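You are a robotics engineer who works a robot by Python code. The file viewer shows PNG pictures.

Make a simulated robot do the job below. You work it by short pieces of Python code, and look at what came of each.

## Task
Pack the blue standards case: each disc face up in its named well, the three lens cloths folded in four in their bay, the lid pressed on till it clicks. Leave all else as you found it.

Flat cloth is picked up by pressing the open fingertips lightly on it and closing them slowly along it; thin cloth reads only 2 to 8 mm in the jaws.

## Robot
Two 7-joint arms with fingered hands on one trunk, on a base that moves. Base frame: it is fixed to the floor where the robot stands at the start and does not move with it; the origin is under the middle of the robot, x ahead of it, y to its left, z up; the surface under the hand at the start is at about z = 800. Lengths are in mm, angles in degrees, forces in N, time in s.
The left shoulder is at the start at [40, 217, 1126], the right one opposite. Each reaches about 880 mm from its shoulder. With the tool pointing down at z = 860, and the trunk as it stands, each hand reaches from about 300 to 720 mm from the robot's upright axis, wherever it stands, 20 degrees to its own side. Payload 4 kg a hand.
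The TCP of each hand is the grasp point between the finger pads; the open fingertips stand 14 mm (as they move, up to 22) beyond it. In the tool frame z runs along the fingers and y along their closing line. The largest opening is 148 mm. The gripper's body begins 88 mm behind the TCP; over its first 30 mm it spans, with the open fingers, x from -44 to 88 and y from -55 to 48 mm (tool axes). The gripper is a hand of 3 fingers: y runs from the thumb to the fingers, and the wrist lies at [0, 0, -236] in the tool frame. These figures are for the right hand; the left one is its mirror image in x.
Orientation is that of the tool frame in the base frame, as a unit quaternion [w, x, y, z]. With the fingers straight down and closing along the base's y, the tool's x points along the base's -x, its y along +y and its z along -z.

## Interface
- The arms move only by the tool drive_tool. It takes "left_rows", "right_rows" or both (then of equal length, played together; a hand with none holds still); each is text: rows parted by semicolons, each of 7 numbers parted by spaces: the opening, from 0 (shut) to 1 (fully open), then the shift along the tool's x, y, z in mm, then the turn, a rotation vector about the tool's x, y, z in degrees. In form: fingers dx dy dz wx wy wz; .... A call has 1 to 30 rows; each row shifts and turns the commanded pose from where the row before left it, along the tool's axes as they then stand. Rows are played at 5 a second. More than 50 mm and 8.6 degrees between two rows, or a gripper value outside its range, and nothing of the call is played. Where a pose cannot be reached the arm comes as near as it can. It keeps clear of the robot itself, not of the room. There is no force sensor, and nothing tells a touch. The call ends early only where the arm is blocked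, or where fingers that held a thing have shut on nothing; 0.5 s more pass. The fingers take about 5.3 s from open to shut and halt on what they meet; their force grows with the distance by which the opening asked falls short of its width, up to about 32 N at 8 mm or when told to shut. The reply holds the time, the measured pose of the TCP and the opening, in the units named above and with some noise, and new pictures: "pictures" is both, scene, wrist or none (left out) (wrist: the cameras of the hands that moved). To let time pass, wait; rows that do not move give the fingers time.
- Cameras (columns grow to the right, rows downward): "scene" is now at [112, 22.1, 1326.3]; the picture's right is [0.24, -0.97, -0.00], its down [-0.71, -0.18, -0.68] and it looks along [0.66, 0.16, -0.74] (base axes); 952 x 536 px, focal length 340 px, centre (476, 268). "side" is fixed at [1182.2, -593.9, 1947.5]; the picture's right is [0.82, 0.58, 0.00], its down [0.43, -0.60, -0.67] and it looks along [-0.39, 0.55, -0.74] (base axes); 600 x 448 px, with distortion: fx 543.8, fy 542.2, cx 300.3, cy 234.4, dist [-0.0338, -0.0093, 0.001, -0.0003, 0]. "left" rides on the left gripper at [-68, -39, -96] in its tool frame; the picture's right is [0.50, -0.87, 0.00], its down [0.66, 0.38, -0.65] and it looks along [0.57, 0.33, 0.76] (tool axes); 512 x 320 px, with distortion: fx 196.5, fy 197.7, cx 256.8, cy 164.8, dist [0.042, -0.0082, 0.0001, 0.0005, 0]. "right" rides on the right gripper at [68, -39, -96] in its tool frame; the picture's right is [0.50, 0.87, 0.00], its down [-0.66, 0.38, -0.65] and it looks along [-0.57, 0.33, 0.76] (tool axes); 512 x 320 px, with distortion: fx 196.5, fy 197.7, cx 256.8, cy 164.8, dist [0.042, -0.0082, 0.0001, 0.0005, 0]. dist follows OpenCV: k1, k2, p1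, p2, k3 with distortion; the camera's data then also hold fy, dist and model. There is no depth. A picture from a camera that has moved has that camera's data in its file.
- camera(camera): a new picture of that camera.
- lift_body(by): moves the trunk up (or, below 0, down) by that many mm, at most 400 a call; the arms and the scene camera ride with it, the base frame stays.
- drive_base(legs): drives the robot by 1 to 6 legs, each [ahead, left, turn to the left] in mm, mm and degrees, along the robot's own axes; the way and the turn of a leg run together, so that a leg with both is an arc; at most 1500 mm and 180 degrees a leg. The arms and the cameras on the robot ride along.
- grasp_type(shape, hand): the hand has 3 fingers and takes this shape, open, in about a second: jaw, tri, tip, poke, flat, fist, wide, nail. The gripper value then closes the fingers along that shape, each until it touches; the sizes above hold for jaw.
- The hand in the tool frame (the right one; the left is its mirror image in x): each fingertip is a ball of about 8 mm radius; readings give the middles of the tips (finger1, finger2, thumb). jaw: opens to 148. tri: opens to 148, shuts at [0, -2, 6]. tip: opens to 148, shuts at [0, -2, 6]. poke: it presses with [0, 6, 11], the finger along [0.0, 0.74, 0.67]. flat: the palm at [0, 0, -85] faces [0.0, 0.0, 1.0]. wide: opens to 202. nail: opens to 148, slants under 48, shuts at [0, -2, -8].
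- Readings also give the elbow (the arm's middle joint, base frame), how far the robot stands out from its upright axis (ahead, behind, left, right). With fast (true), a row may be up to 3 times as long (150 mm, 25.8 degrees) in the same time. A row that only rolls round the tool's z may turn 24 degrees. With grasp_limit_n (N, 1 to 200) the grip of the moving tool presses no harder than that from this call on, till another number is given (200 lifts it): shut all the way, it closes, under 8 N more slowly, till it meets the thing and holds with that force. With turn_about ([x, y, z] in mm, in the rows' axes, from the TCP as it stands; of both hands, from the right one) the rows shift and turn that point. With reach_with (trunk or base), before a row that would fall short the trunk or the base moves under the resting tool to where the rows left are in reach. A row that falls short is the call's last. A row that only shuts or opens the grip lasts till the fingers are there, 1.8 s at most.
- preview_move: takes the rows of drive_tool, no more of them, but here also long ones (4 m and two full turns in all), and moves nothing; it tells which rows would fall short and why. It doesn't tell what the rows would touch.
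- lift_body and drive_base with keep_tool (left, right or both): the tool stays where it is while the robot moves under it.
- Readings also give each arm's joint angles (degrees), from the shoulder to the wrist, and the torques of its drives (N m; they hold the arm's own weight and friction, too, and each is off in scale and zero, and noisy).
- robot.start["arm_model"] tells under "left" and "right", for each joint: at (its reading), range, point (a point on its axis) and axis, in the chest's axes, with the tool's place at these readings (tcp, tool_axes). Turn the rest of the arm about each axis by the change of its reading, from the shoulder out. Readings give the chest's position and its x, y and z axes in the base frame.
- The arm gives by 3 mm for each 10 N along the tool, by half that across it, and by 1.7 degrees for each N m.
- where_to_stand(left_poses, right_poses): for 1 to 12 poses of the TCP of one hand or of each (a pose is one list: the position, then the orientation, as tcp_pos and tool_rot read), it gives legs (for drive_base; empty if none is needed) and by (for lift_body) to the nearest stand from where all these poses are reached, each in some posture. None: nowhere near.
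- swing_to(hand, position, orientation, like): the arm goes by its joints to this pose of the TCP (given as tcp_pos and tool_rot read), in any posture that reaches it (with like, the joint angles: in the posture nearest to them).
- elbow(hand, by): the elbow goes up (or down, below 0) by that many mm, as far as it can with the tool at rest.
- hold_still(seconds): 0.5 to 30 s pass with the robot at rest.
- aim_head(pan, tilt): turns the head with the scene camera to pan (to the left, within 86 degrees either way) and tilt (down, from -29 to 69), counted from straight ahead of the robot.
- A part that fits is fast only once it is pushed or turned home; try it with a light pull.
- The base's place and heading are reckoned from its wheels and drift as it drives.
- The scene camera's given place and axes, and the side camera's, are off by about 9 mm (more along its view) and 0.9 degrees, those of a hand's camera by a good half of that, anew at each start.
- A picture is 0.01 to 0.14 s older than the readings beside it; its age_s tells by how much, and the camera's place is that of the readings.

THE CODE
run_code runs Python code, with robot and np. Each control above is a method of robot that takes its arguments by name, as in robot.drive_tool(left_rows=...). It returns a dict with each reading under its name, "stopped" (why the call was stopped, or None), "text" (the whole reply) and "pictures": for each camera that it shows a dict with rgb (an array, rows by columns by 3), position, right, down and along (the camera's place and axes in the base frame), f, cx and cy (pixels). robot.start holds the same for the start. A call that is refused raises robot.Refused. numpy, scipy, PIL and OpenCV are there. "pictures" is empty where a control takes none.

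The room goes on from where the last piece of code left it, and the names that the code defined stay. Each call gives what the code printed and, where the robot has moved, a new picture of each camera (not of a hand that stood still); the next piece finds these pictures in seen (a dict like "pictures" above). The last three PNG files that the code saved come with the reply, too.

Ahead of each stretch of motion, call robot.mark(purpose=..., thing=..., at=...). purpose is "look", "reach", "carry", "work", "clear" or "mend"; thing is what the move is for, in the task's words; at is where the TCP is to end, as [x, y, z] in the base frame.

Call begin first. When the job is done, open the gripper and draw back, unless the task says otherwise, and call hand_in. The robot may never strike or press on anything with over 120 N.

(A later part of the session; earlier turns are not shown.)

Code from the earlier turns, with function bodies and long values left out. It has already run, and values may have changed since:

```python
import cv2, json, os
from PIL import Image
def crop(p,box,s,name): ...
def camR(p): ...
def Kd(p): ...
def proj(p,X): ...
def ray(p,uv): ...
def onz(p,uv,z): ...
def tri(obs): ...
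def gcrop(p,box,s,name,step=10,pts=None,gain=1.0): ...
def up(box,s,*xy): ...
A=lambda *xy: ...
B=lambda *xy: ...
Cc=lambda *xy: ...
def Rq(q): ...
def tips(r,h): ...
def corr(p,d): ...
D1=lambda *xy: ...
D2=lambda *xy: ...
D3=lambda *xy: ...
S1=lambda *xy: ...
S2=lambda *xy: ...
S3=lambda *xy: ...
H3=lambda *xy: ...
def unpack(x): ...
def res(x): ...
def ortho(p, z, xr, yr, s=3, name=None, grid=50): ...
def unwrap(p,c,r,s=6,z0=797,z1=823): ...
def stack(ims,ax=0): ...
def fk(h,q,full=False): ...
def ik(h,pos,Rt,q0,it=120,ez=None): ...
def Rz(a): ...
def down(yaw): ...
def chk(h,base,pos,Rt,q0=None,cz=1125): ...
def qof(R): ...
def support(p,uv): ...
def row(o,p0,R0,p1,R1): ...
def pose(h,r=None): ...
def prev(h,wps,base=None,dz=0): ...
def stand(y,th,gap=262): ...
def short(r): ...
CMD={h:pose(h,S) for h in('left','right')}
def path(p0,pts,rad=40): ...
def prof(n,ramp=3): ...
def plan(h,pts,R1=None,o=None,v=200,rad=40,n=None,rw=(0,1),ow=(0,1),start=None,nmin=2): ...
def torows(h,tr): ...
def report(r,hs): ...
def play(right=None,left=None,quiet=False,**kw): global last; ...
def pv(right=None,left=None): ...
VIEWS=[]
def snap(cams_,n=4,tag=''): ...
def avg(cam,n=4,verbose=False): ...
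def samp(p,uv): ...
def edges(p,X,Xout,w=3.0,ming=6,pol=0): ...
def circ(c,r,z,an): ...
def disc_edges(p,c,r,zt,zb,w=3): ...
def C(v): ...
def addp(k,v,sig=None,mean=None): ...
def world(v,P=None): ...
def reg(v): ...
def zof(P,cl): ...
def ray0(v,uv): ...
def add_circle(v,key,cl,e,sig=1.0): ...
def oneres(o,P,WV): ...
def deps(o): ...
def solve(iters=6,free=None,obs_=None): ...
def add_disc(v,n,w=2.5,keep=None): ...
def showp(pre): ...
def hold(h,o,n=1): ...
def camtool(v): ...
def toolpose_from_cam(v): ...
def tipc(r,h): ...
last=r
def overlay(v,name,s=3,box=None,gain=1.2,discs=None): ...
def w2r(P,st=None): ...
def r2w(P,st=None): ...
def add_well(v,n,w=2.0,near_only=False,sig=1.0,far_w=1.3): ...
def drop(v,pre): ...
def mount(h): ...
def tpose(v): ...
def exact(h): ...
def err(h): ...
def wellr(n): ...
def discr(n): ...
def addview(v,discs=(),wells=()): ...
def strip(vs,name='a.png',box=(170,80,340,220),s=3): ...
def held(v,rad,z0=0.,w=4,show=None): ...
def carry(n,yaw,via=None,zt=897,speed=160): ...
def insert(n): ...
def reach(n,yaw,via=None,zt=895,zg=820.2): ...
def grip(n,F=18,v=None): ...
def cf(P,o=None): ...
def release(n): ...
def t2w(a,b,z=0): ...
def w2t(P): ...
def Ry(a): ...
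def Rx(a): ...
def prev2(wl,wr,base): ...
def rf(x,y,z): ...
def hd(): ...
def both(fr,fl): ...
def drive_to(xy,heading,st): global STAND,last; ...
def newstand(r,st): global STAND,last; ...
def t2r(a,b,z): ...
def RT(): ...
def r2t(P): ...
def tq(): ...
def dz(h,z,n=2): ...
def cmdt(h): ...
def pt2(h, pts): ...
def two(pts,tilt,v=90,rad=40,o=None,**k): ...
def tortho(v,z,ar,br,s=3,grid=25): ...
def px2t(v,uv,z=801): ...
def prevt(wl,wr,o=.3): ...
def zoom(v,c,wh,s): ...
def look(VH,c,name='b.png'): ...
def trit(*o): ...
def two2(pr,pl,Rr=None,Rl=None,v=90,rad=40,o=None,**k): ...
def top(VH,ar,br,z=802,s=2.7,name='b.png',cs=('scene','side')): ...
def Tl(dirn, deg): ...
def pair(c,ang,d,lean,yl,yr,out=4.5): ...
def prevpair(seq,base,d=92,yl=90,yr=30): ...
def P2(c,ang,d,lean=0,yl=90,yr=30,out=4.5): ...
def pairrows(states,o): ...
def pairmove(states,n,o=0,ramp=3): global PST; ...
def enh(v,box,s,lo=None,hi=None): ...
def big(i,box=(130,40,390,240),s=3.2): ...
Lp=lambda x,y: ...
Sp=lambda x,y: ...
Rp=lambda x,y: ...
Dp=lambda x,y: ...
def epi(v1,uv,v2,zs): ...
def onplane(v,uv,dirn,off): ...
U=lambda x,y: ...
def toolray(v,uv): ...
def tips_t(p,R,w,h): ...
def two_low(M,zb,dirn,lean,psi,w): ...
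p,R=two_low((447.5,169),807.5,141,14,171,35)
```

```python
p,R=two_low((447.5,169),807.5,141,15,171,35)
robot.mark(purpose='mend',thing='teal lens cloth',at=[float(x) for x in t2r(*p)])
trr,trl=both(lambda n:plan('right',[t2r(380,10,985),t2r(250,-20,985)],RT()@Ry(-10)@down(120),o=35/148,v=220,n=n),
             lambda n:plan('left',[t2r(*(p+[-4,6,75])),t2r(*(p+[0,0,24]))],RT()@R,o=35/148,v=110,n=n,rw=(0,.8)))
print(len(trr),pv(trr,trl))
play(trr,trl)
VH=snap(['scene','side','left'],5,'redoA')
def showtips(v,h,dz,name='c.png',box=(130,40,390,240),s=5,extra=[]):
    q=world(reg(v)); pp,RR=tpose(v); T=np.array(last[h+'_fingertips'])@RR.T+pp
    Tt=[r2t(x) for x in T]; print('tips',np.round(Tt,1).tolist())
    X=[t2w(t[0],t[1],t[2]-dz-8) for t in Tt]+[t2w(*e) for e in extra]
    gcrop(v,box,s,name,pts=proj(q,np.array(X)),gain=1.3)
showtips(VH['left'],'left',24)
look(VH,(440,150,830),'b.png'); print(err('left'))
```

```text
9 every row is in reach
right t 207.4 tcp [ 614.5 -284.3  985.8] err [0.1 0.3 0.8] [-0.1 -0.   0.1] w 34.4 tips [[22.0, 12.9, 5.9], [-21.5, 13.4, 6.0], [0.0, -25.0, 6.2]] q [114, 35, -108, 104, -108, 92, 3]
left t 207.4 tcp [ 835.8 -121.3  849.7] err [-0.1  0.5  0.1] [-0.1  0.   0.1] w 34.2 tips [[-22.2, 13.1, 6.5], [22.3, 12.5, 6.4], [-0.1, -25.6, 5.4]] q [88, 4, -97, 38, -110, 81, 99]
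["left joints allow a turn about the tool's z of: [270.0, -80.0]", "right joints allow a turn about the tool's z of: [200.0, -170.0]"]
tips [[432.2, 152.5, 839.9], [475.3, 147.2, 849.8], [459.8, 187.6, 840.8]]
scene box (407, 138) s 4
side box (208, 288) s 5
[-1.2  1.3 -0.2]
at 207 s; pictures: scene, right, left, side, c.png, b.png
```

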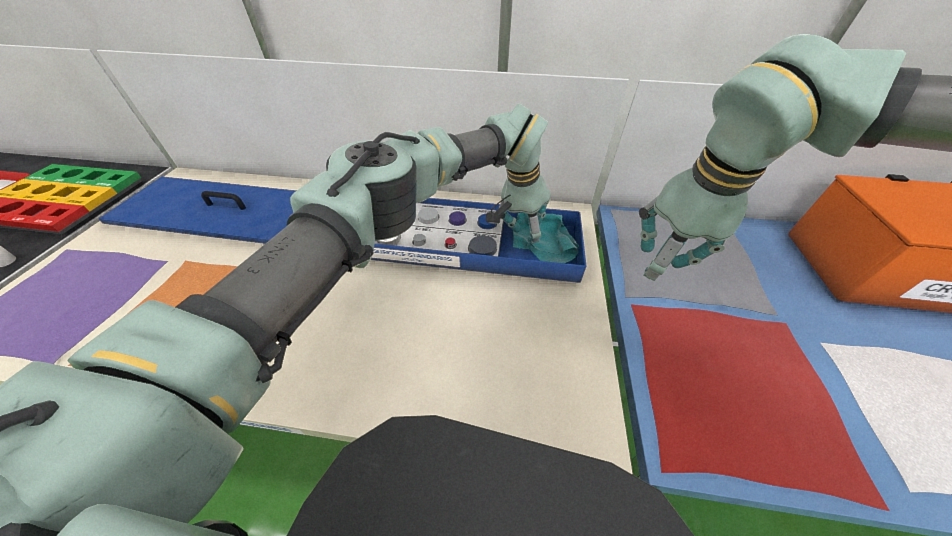

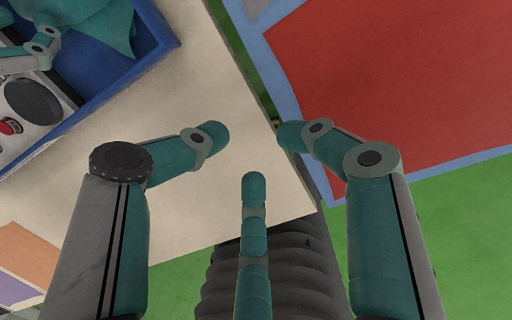

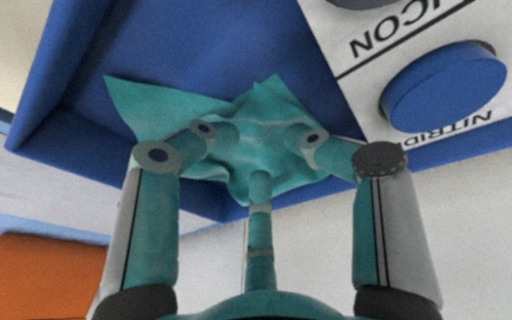

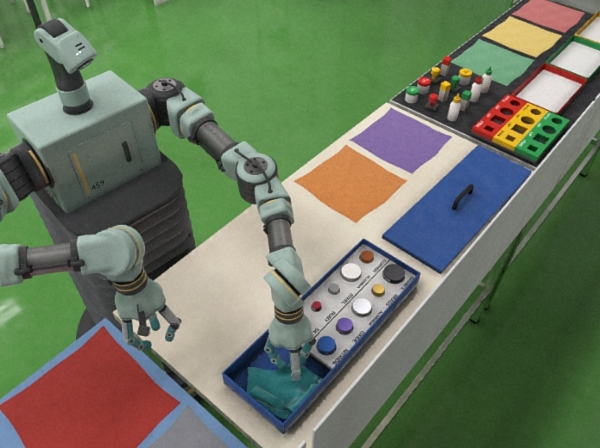

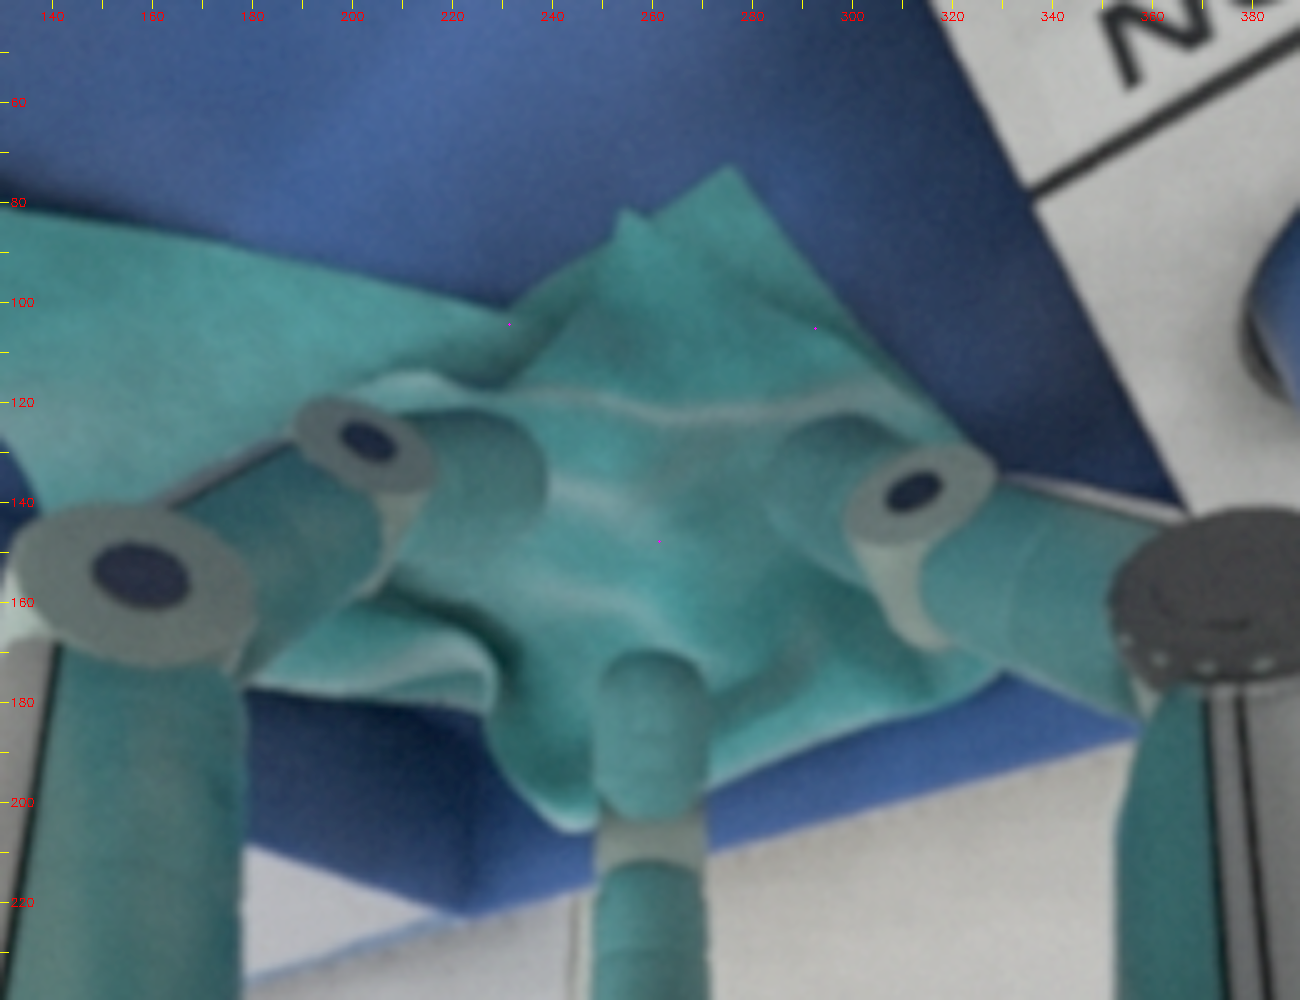

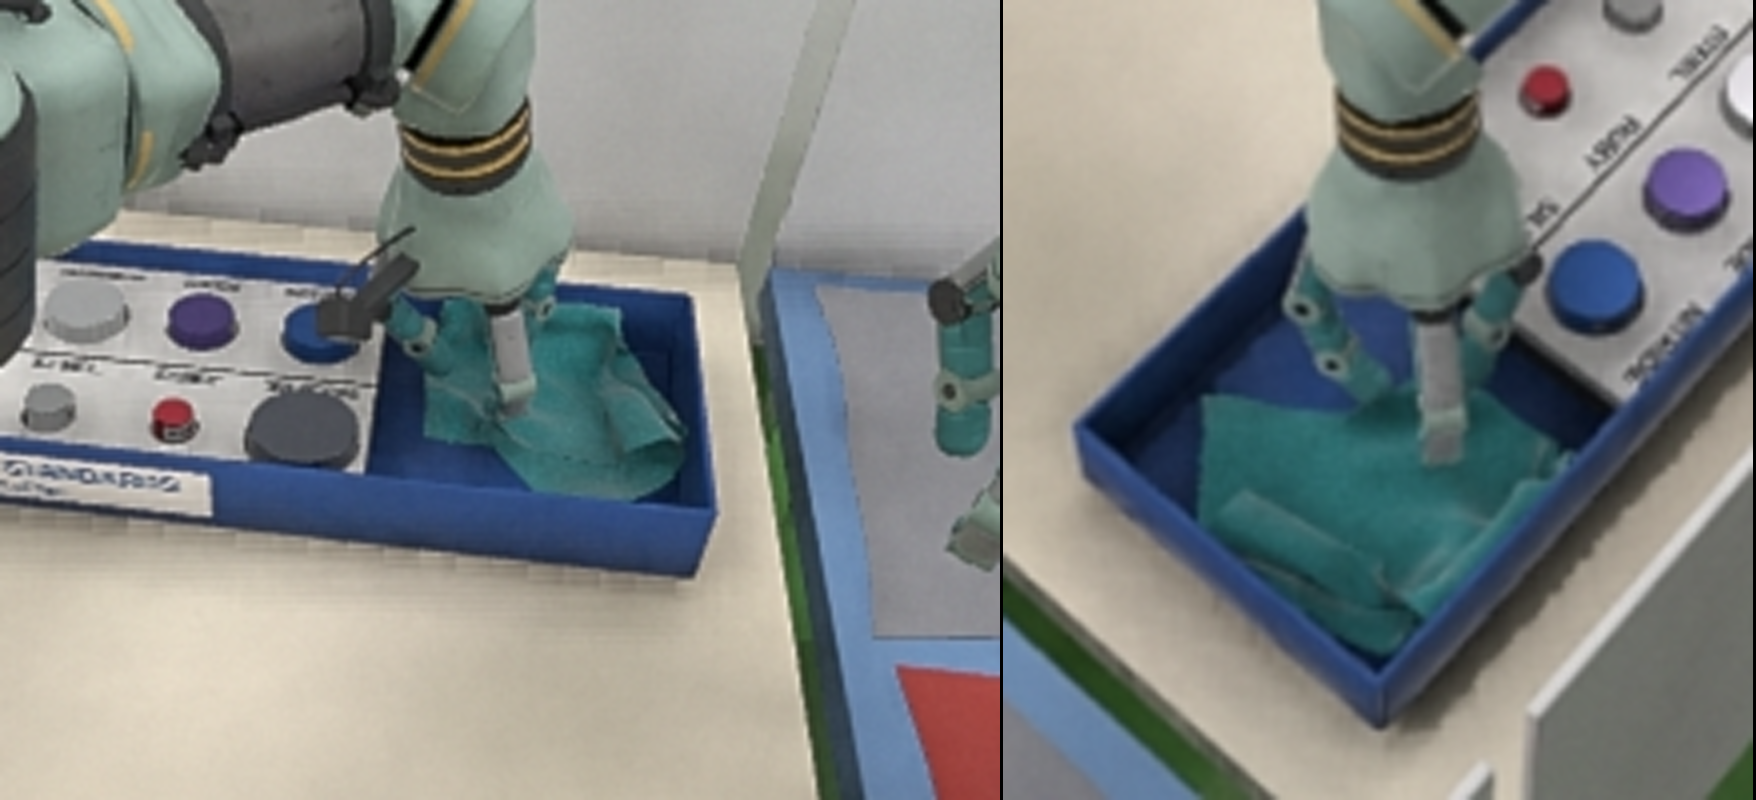

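```python
M=(452.5,164.5); zb=808.7
p,R=two_low(M,zb,141,15,171,35)
trl=plan('left',[t2r(*p)],v=60)+[(35/148,t2r(*p),RT()@R)]
def closing(M,zb,dirn,lean,psi,w,rate=5.6):
    n=int(np.ceil(w/rate)); out=[]
    for i in range(n+1):
        wi=max(w-rate*(i+.5),0); p,R=two_low(M,zb,dirn,lean,psi,wi); out.append((0,t2r(*p),RT()@R))
    return out
trl+=closing(M,zb,141,15,171,35)
play(None,trl,grasp_limit_n=12)
VH=snap(['scene','side','left'],5,'redoB')
showtips(VH['left'],'left',0)
look(VH,(440,150,830),'b.png')
```

```text
left t 211.6 tcp [ 834.7 -121.9  827.1] err [ 0.3 -1.   2.6] [-0.3 -0.1  0.1] w 0.0 tips [[-5.4, 5.1, 8.4], [3.5, 5.1, 7.5], [0.4, -8.1, 7.1]] q [85, 3, -97, 37, -110, 79, 99]
["left joints allow a turn about the tool's z of: [270.0, -70.0]"]
tips [[449.2, 157.2, 818.2], [457.6, 156.1, 821.0], [456.7, 169.5, 819.0]]
scene box (407, 138) s 4
side box (208, 288) s 5
at 212 s; pictures: scene, left, side, c.png, b.png
```

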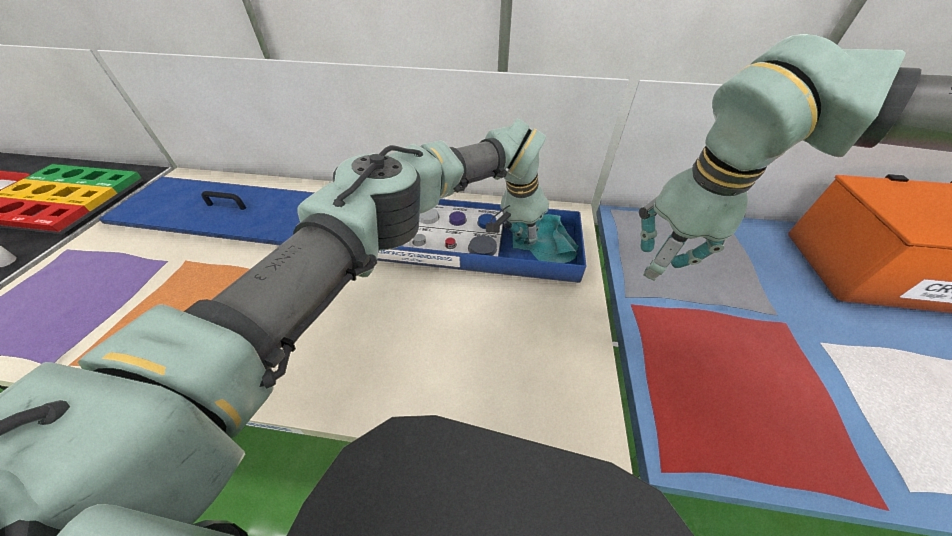

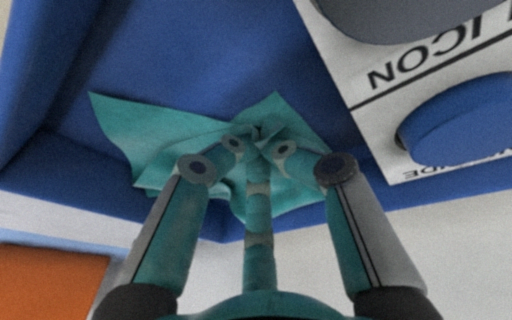

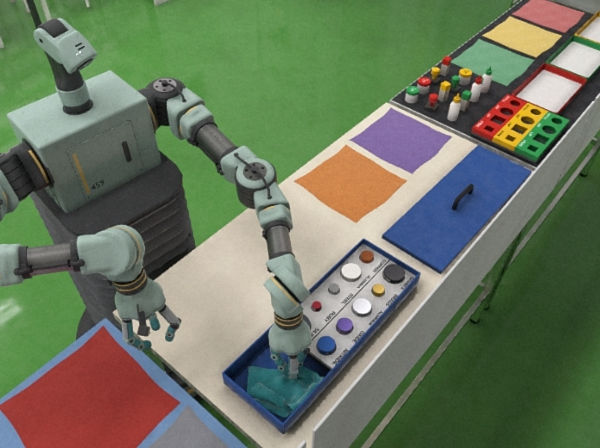

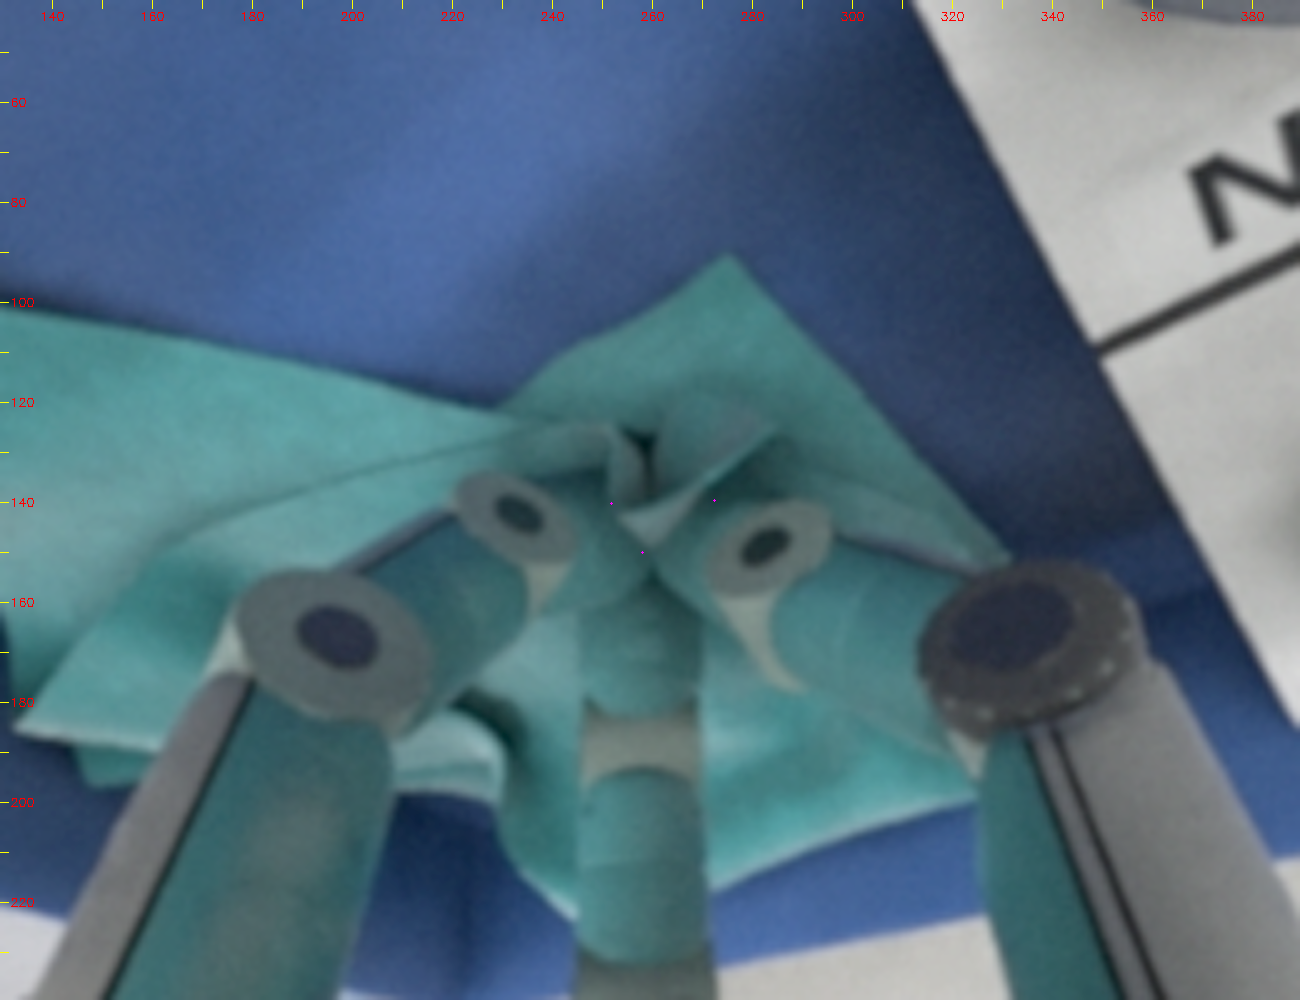

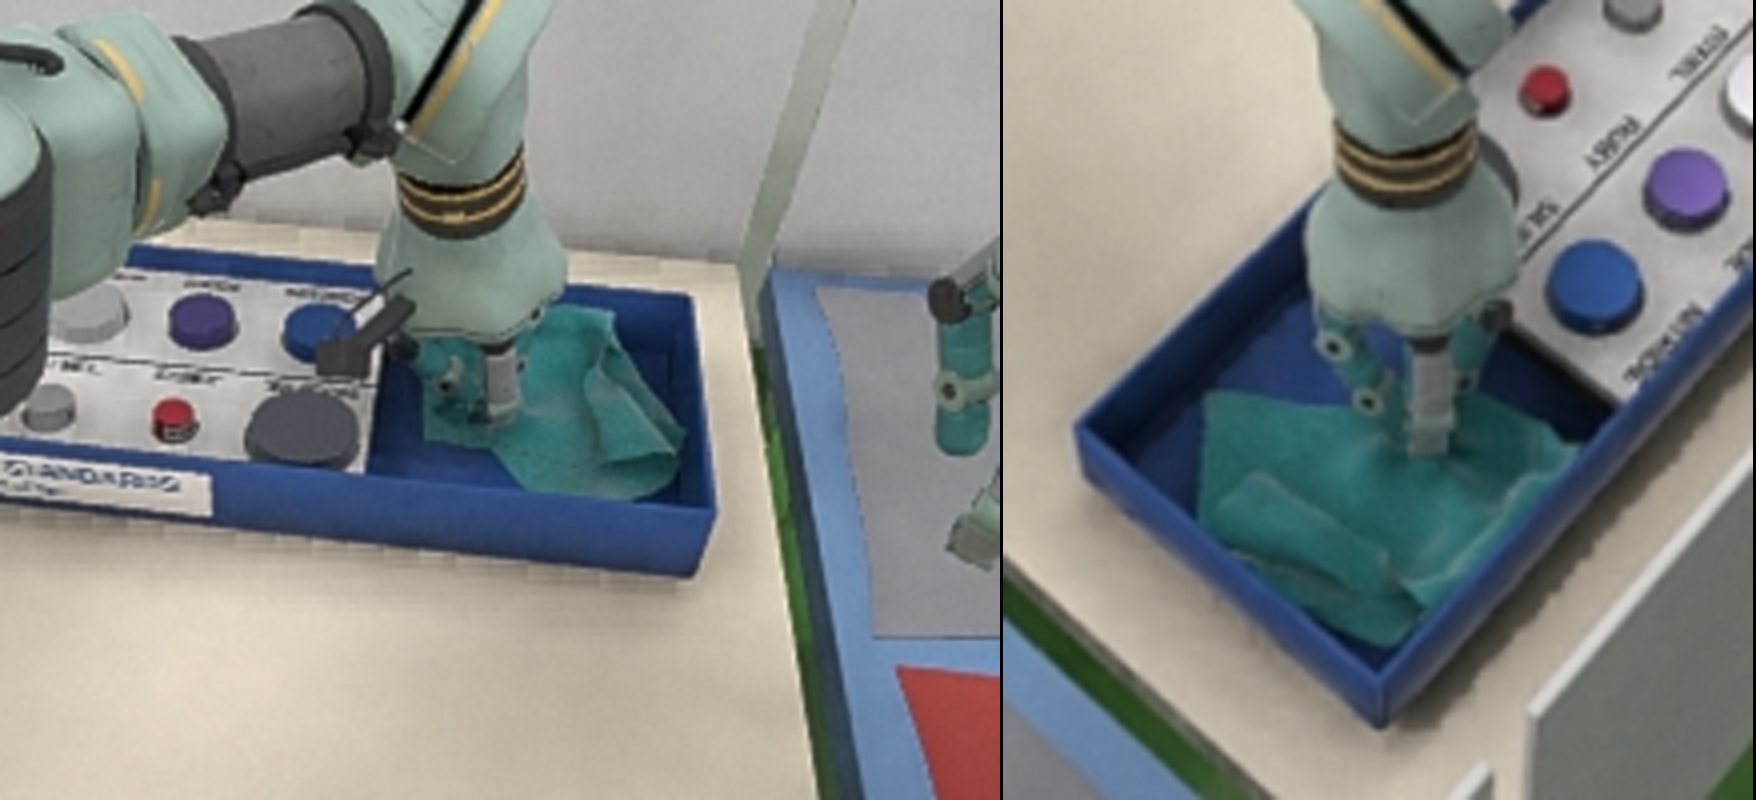

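```python
robot.mark(purpose='mend',thing='teal lens cloth',at=[float(x) for x in t2r(240,220,1170)])
trl=plan('left',[t2r(448,163,900),t2r(415,165,1040),t2r(350,185,1150),t2r(240,220,1170)],RT()@Tl(141,22)@down(171),o=0,v=170,rad=70)
print(len(trl),pv(None,trl))
play(None,trl)
VH=snap(['scene','side','left','right'],5,'redoC')
Image.fromarray(stack([zoom(VH['scene'],(240,220,1000),(260,330),3),zoom(VH['side'],(240,220,1000),(170,200),5)],1)).save('b.png')
```

```text
17 every row is in reach
left t 216.3 tcp [ 625.8  -44.6 1169.9] err [-0.4  0.1 -0.1] [ 0.   0.  -0.1] w 0.0 tips [[-5.4, 5.1, 8.4], [4.3, 1.7, 7.1], [-0.5, -7.4, 7.0]] q [124, 31, -87, 101, -105, 105, 128]
["left joints allow a turn about the tool's z of: [300.0, -80.0]"]
scene box (365, 72) s 3
side box (150, 158) s 5
at 217 s; pictures: scene, left, side, b.png
```

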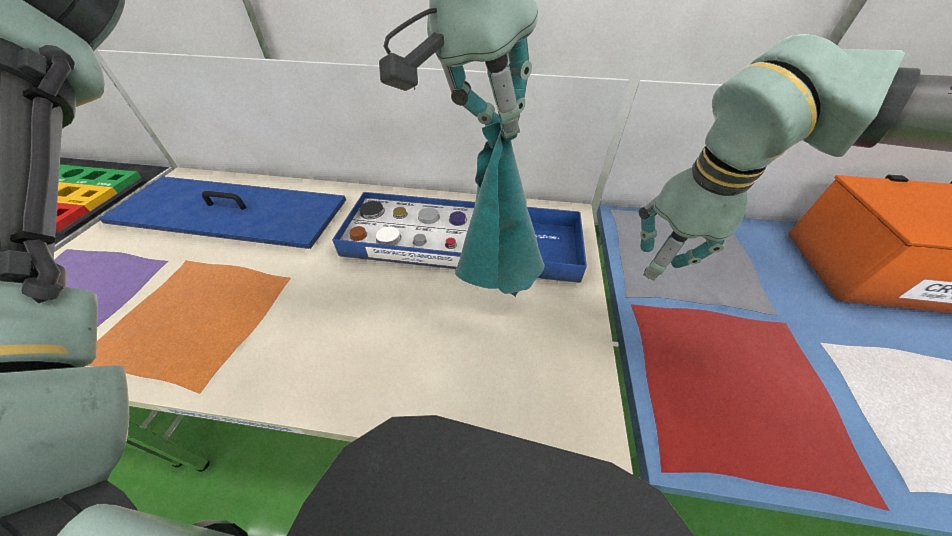

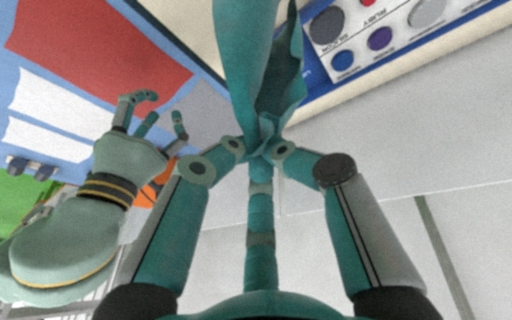

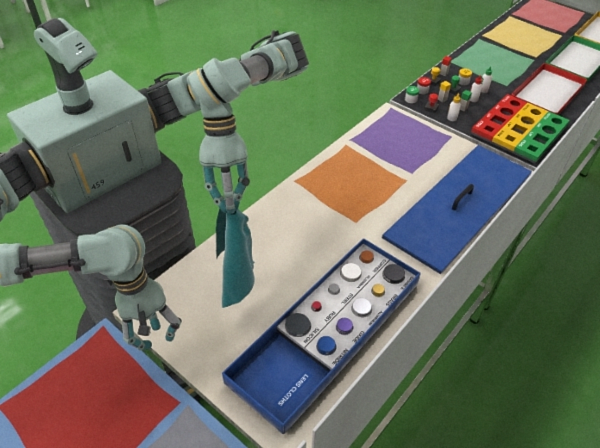

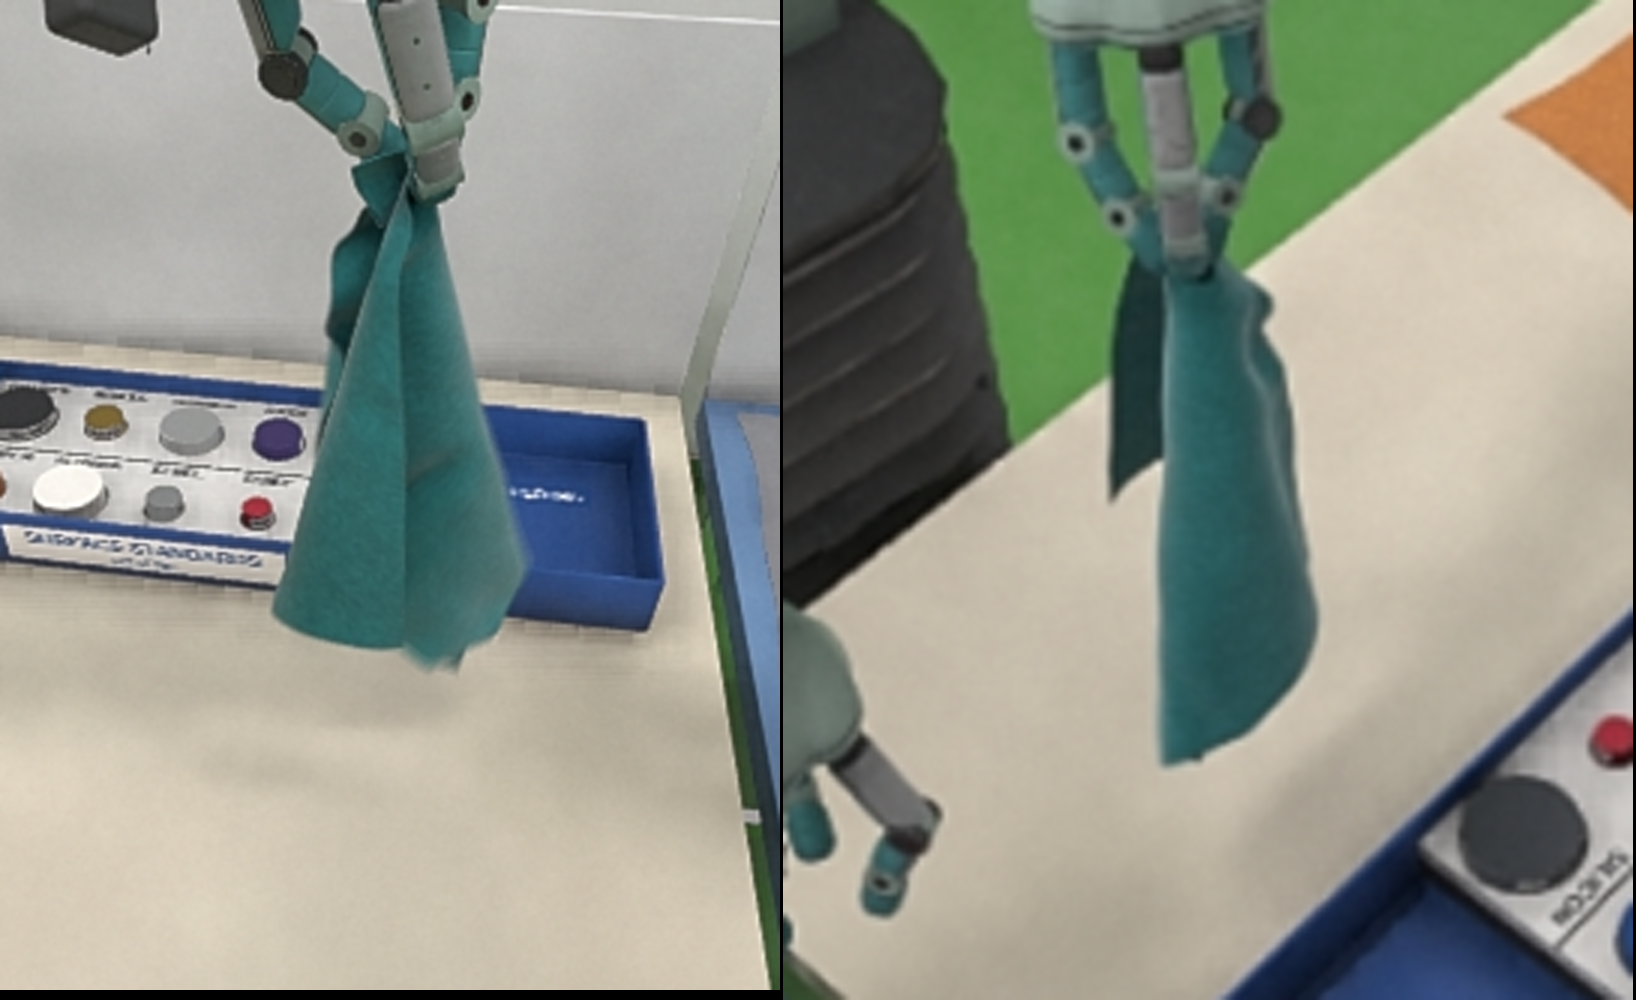

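```python
VH=snap(['scene','side','left','right'],3,'redoD')
gcrop(VH['scene'],(430,100,570,310),5,'a.png',gain=1.4)
gcrop(VH['side'],(195,195,275,320),8,'b.png',gain=1.4)
Image.fromarray(stack([cv2.resize(VH[c]['rgb'],None,fx=1.7,fy=1.7,interpolation=cv2.INTER_CUBIC) for c in('left','right')],1)).save('c.png')
```

```text
at 220 s; pictures: a.png, b.png, c.png
```

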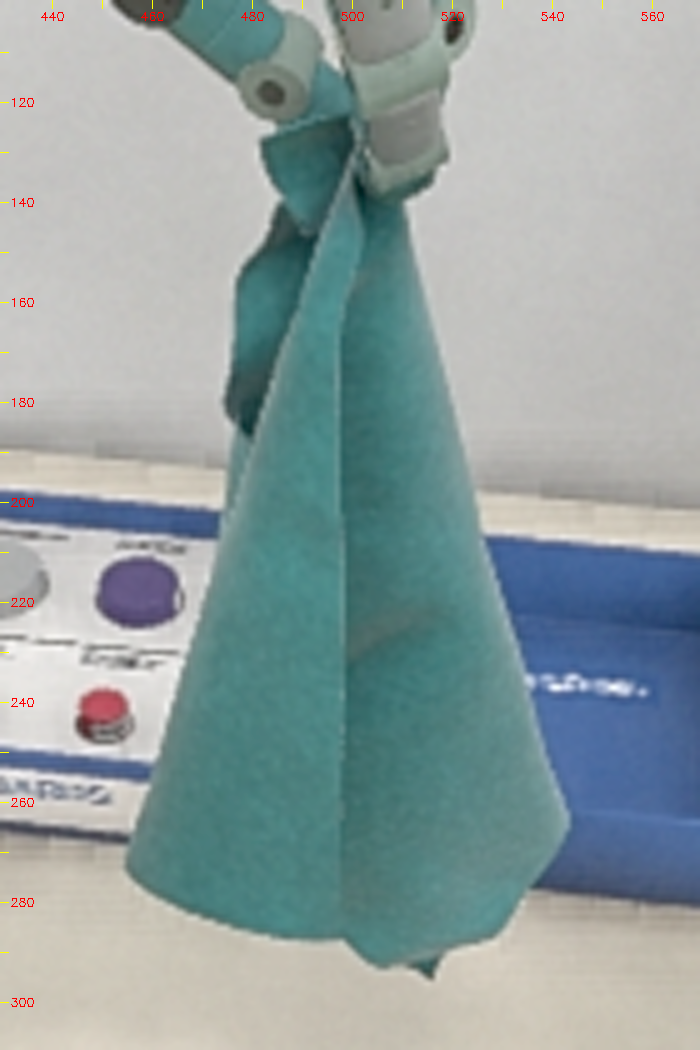

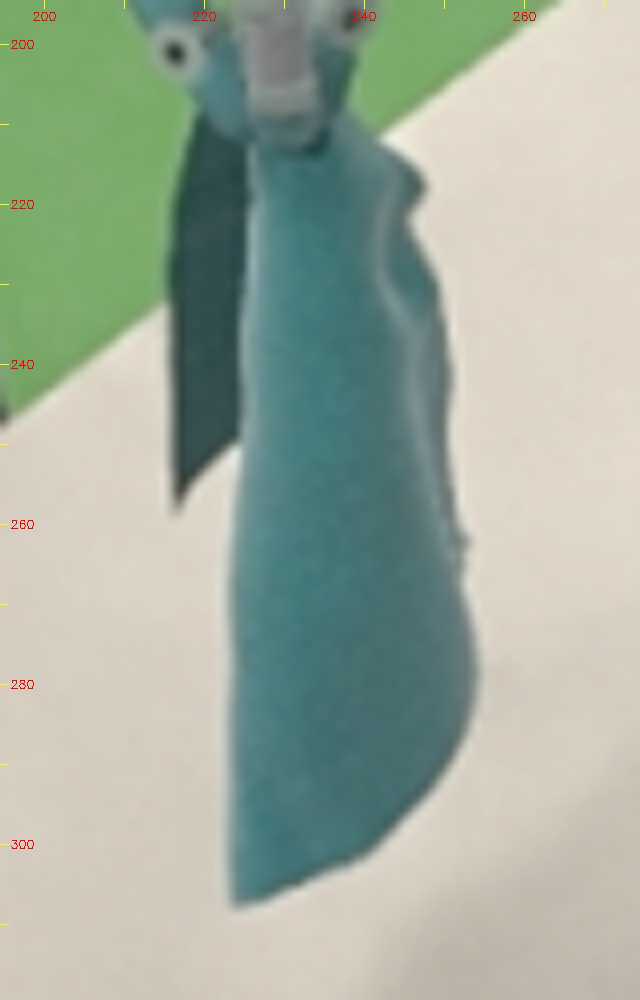

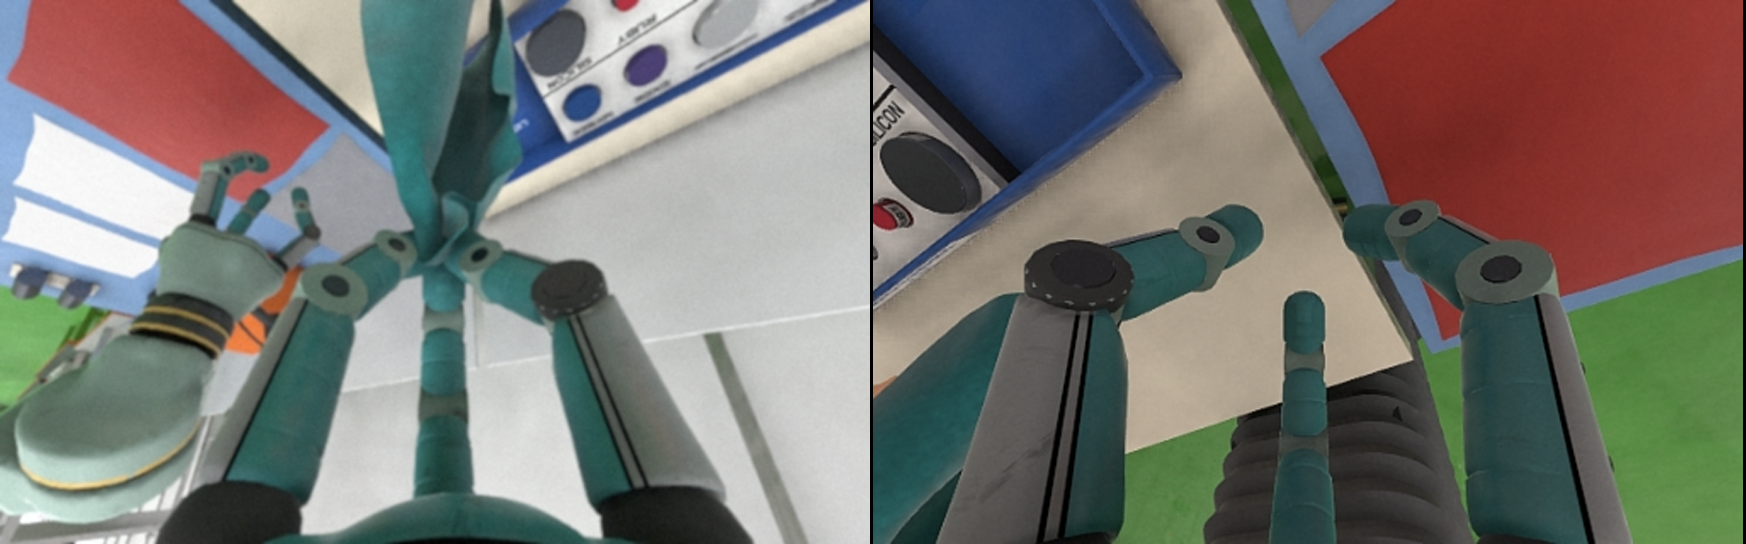

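```python
S,Sd=VH['scene'],VH['side']
K,e=trit((S,(497.6,287)),(Sd,(216.2,258.3))); print('K1',K.round(1),e)
def bestmatch(v1,uv,v2,curve):
    best=None
    for c in curve:
        X,e=tri([(world(reg(v1)),uv),(world(reg(v2)),c)]); e=np.abs(e).max()
        if best is None or e<best[0]: best=(e,np.r_[w2t(X)[0],X[2]],c)
    return best[1].round(1),round(best[0],2)
def poly(pts,n=40):
    pts=np.array(pts,float); return np.concatenate([np.linspace(a,b,n) for a,b in zip(pts[:-1],pts[1:])])
for uv in((216,250),(215.6,240),(215.4,228),(217,216)): print('hem',bestmatch(Sd,uv,S,poly([(497.6,287),(498.5,250),(498,210),(497.3,175),(500,155),(501,140)])))
for uv in((219,254),(224,249.5)): print('bottom',bestmatch(Sd,uv,S,poly([(497.6,287),(485,287),(470,283.5),(458,278),(454.5,272)])))
print('K4',trit((S,(515.7,295)),(Sd,(228,305))))
print('low',trit((S,(529,287)),(Sd,(223.5,307.5))),trit((S,(543,264)),(Sd,(223.5,307.5))),trit((S,(506,292.5)),(Sd,(223.5,307.5))))
print(r2t(S['position']),r2t(Sd['position']))
```

```text
K1 [179.2 210.2 960.8] 0.7
hem (array([184.5, 210.9, 995.3]), np.float64(0.0))
hem (array([ 187. ,  212.6, 1030.2]), np.float64(0.1))
hem (array([ 189.7,  215.4, 1069.6]), np.float64(0.0))
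hem (array([ 197.1,  219. , 1109.6]), np.float64(0.0))
bottom (array([175.4, 224.3, 961.7]), np.float64(0.0))
bottom (array([175.6, 240.5, 963.7]), np.float64(0.0))
K4 (array([242.6, 177.7, 869.1]), np.float64(0.7))
low (array([249.4, 157.8, 886.7]), np.float64(0.3)) (array([270.6, 141.1, 924.8]), np.float64(0.3)) (array([240.6, 181.3, 867.2]), np.float64(8.2))
[-138.9  203.8 1327.4] [ 843.6 -276.5 1947.5]
at 220 s; pictures: none, as the robot has not moved
```

```python
Rg=Rz(-15)@Tl(270,62)@down(90); zt=Rg[:,2]
G=np.array([179.5,222,974.])
pg=G-6*zt+4*Rg[:,1]
print(Rg.round(2),pg)
robot.mark(purpose='mend',thing='teal lens cloth',at=[float(x) for x in t2r(*pg)])
trr=plan('right',[t2r(*(pg-130*zt+[10,0,-20])),t2r(*(pg-50*zt))],RT()@Rg,o=36/148,v=160,rw=(0,.85))
print(len(trr),pv(trr+plan('right',[t2r(*pg)],start=trr[-1][1:])))
play(trr)
VH=snap(['scene','side','right'],3,'redoE')
q=world(reg(VH['right']))
gcrop(VH['right'],(100,0,420,260),4,'c.png',pts=proj(q,np.array([t2w(*K),t2w(*G),t2w(184.5,210.9,995.3),t2w(175.4,224.3,961.7),t2w(175.6,240.5,963.7)])),gain=1.6)
Image.fromarray(stack([zoom(VH['scene'],(200,200,980),(260,250),3.4),zoom(VH['side'],(200,200,980),(150,150),5.6)],1)).save('b.png'); print(err('right'))
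```

```text
[[-0.1 -1.   0.2]
 [-0.5  0.3  0.8]
 [-0.9  0.  -0.5]] [174.3 217.9 976.8]
14 every row is in reach
right t 222.9 tcp [ 545.2  -82.  1000.2] err [-0.1  0.2 -0.1] [-0.1  0.2 -0.2] w 35.6 tips [[22.6, 12.2, 5.8], [-21.5, 13.4, 6.0], [0.1, -25.8, 6.1]] q [81, 44, -81, 129, -109, 40, 85]
["right joints allow a turn about the tool's z of: [150.0, -340.0]"]
scene box (376, 142) s 3.4
side box (142, 185) s 5.6
[ 1.   0.7 -0.4]
at 223 s; pictures: scene, right, side, c.png, b.png
```

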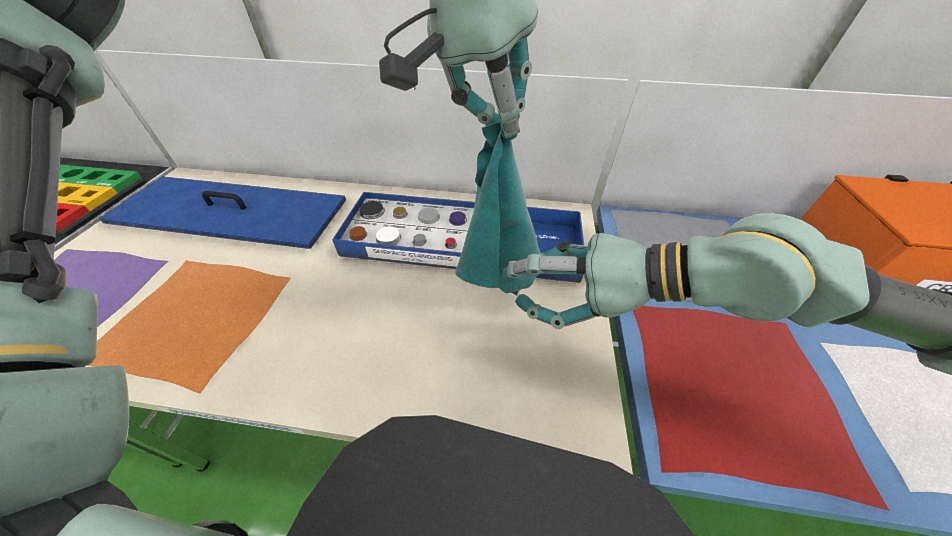

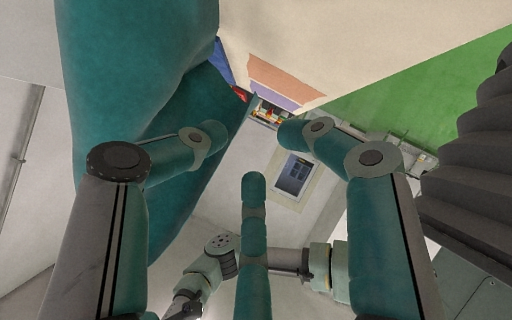

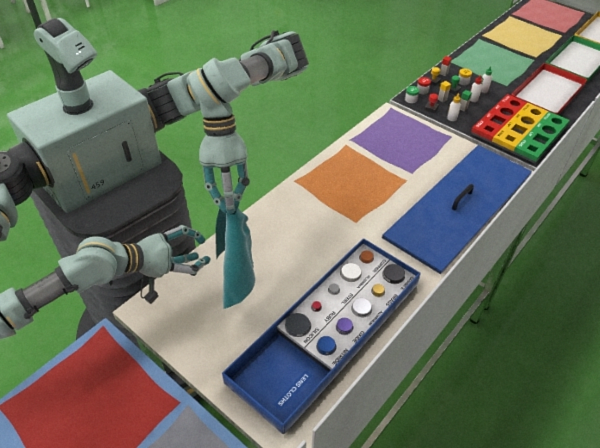

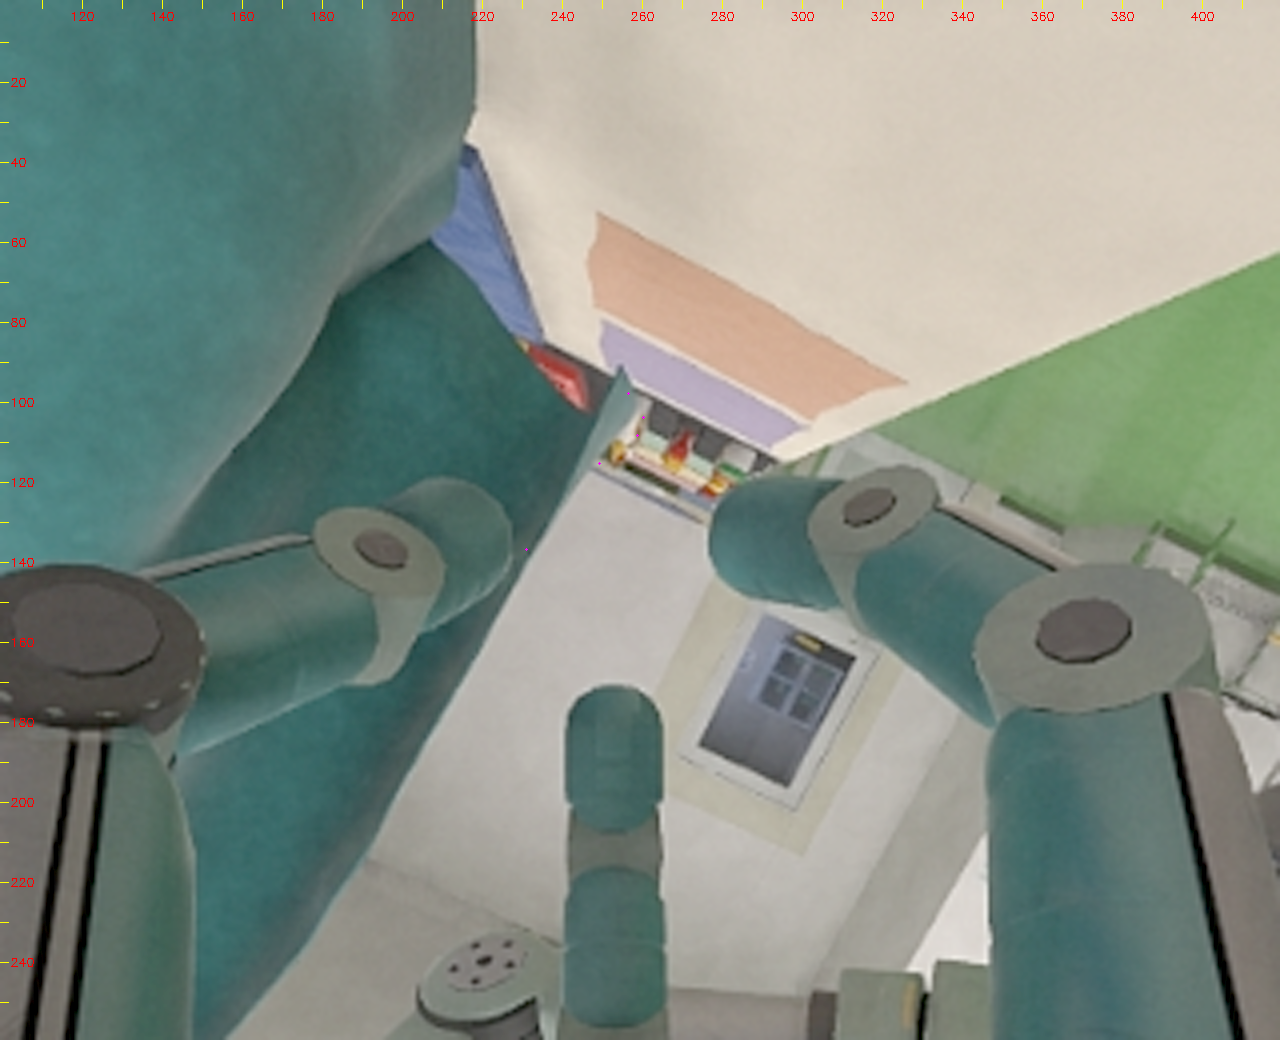

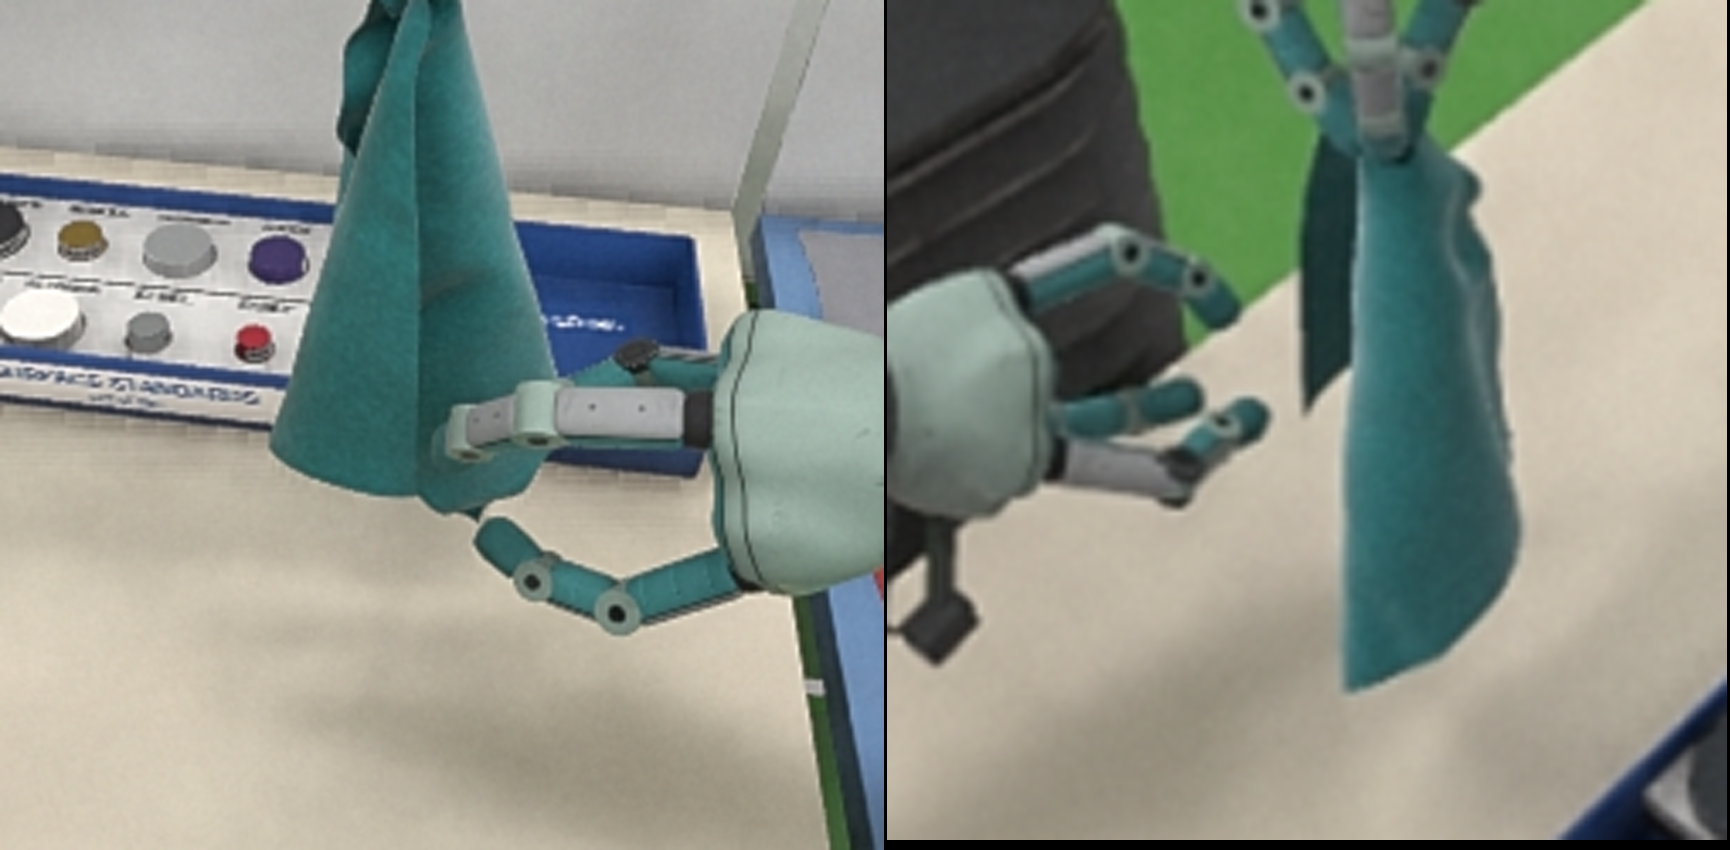

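```python
K,e=trit((VH['scene'],(497.6,287)),(VH['side'],(216.2,258.6)),(VH['right'],(254.7,90.7))); print(K.round(1),e)
G=K+[0.5,11.5,13]; pg=G-6*zt+2*Rg[:,1]
trr=plan('right',[t2r(*pg)],v=80)
trr+=[(0,)+trr[-1][1:]]
play(trr,grasp_limit_n=12)
VH=snap(['scene','side','right'],3,'redoF')
gcrop(VH['right'],(130,40,390,240),5,'c.png',gain=1.6)
Image.fromarray(stack([zoom(VH['scene'],(200,200,980),(260,250),3.4),zoom(VH['side'],(200,200,980),(150,150),5.6)],1)).save('b.png')
```

```text
[180.8 210.  958.4] 2.9
right t 227.4 tcp [564.  -42.3 974.2] err [-0.2 -0.1 -0. ] [-0.1  0.2 -0.2] w 0.0 tips [[5.3, 4.9, 8.2], [-6.0, 6.0, 6.6], [0.1, -6.8, 8.1]] q [77, 37, -82, 125, -118, 40, 90]
["right joints allow a turn about the tool's z of: [140.0, -330.0]"]
scene box (376, 142) s 3.4
side box (142, 185) s 5.6
at 228 s; pictures: scene, right, side, c.png, b.png
```

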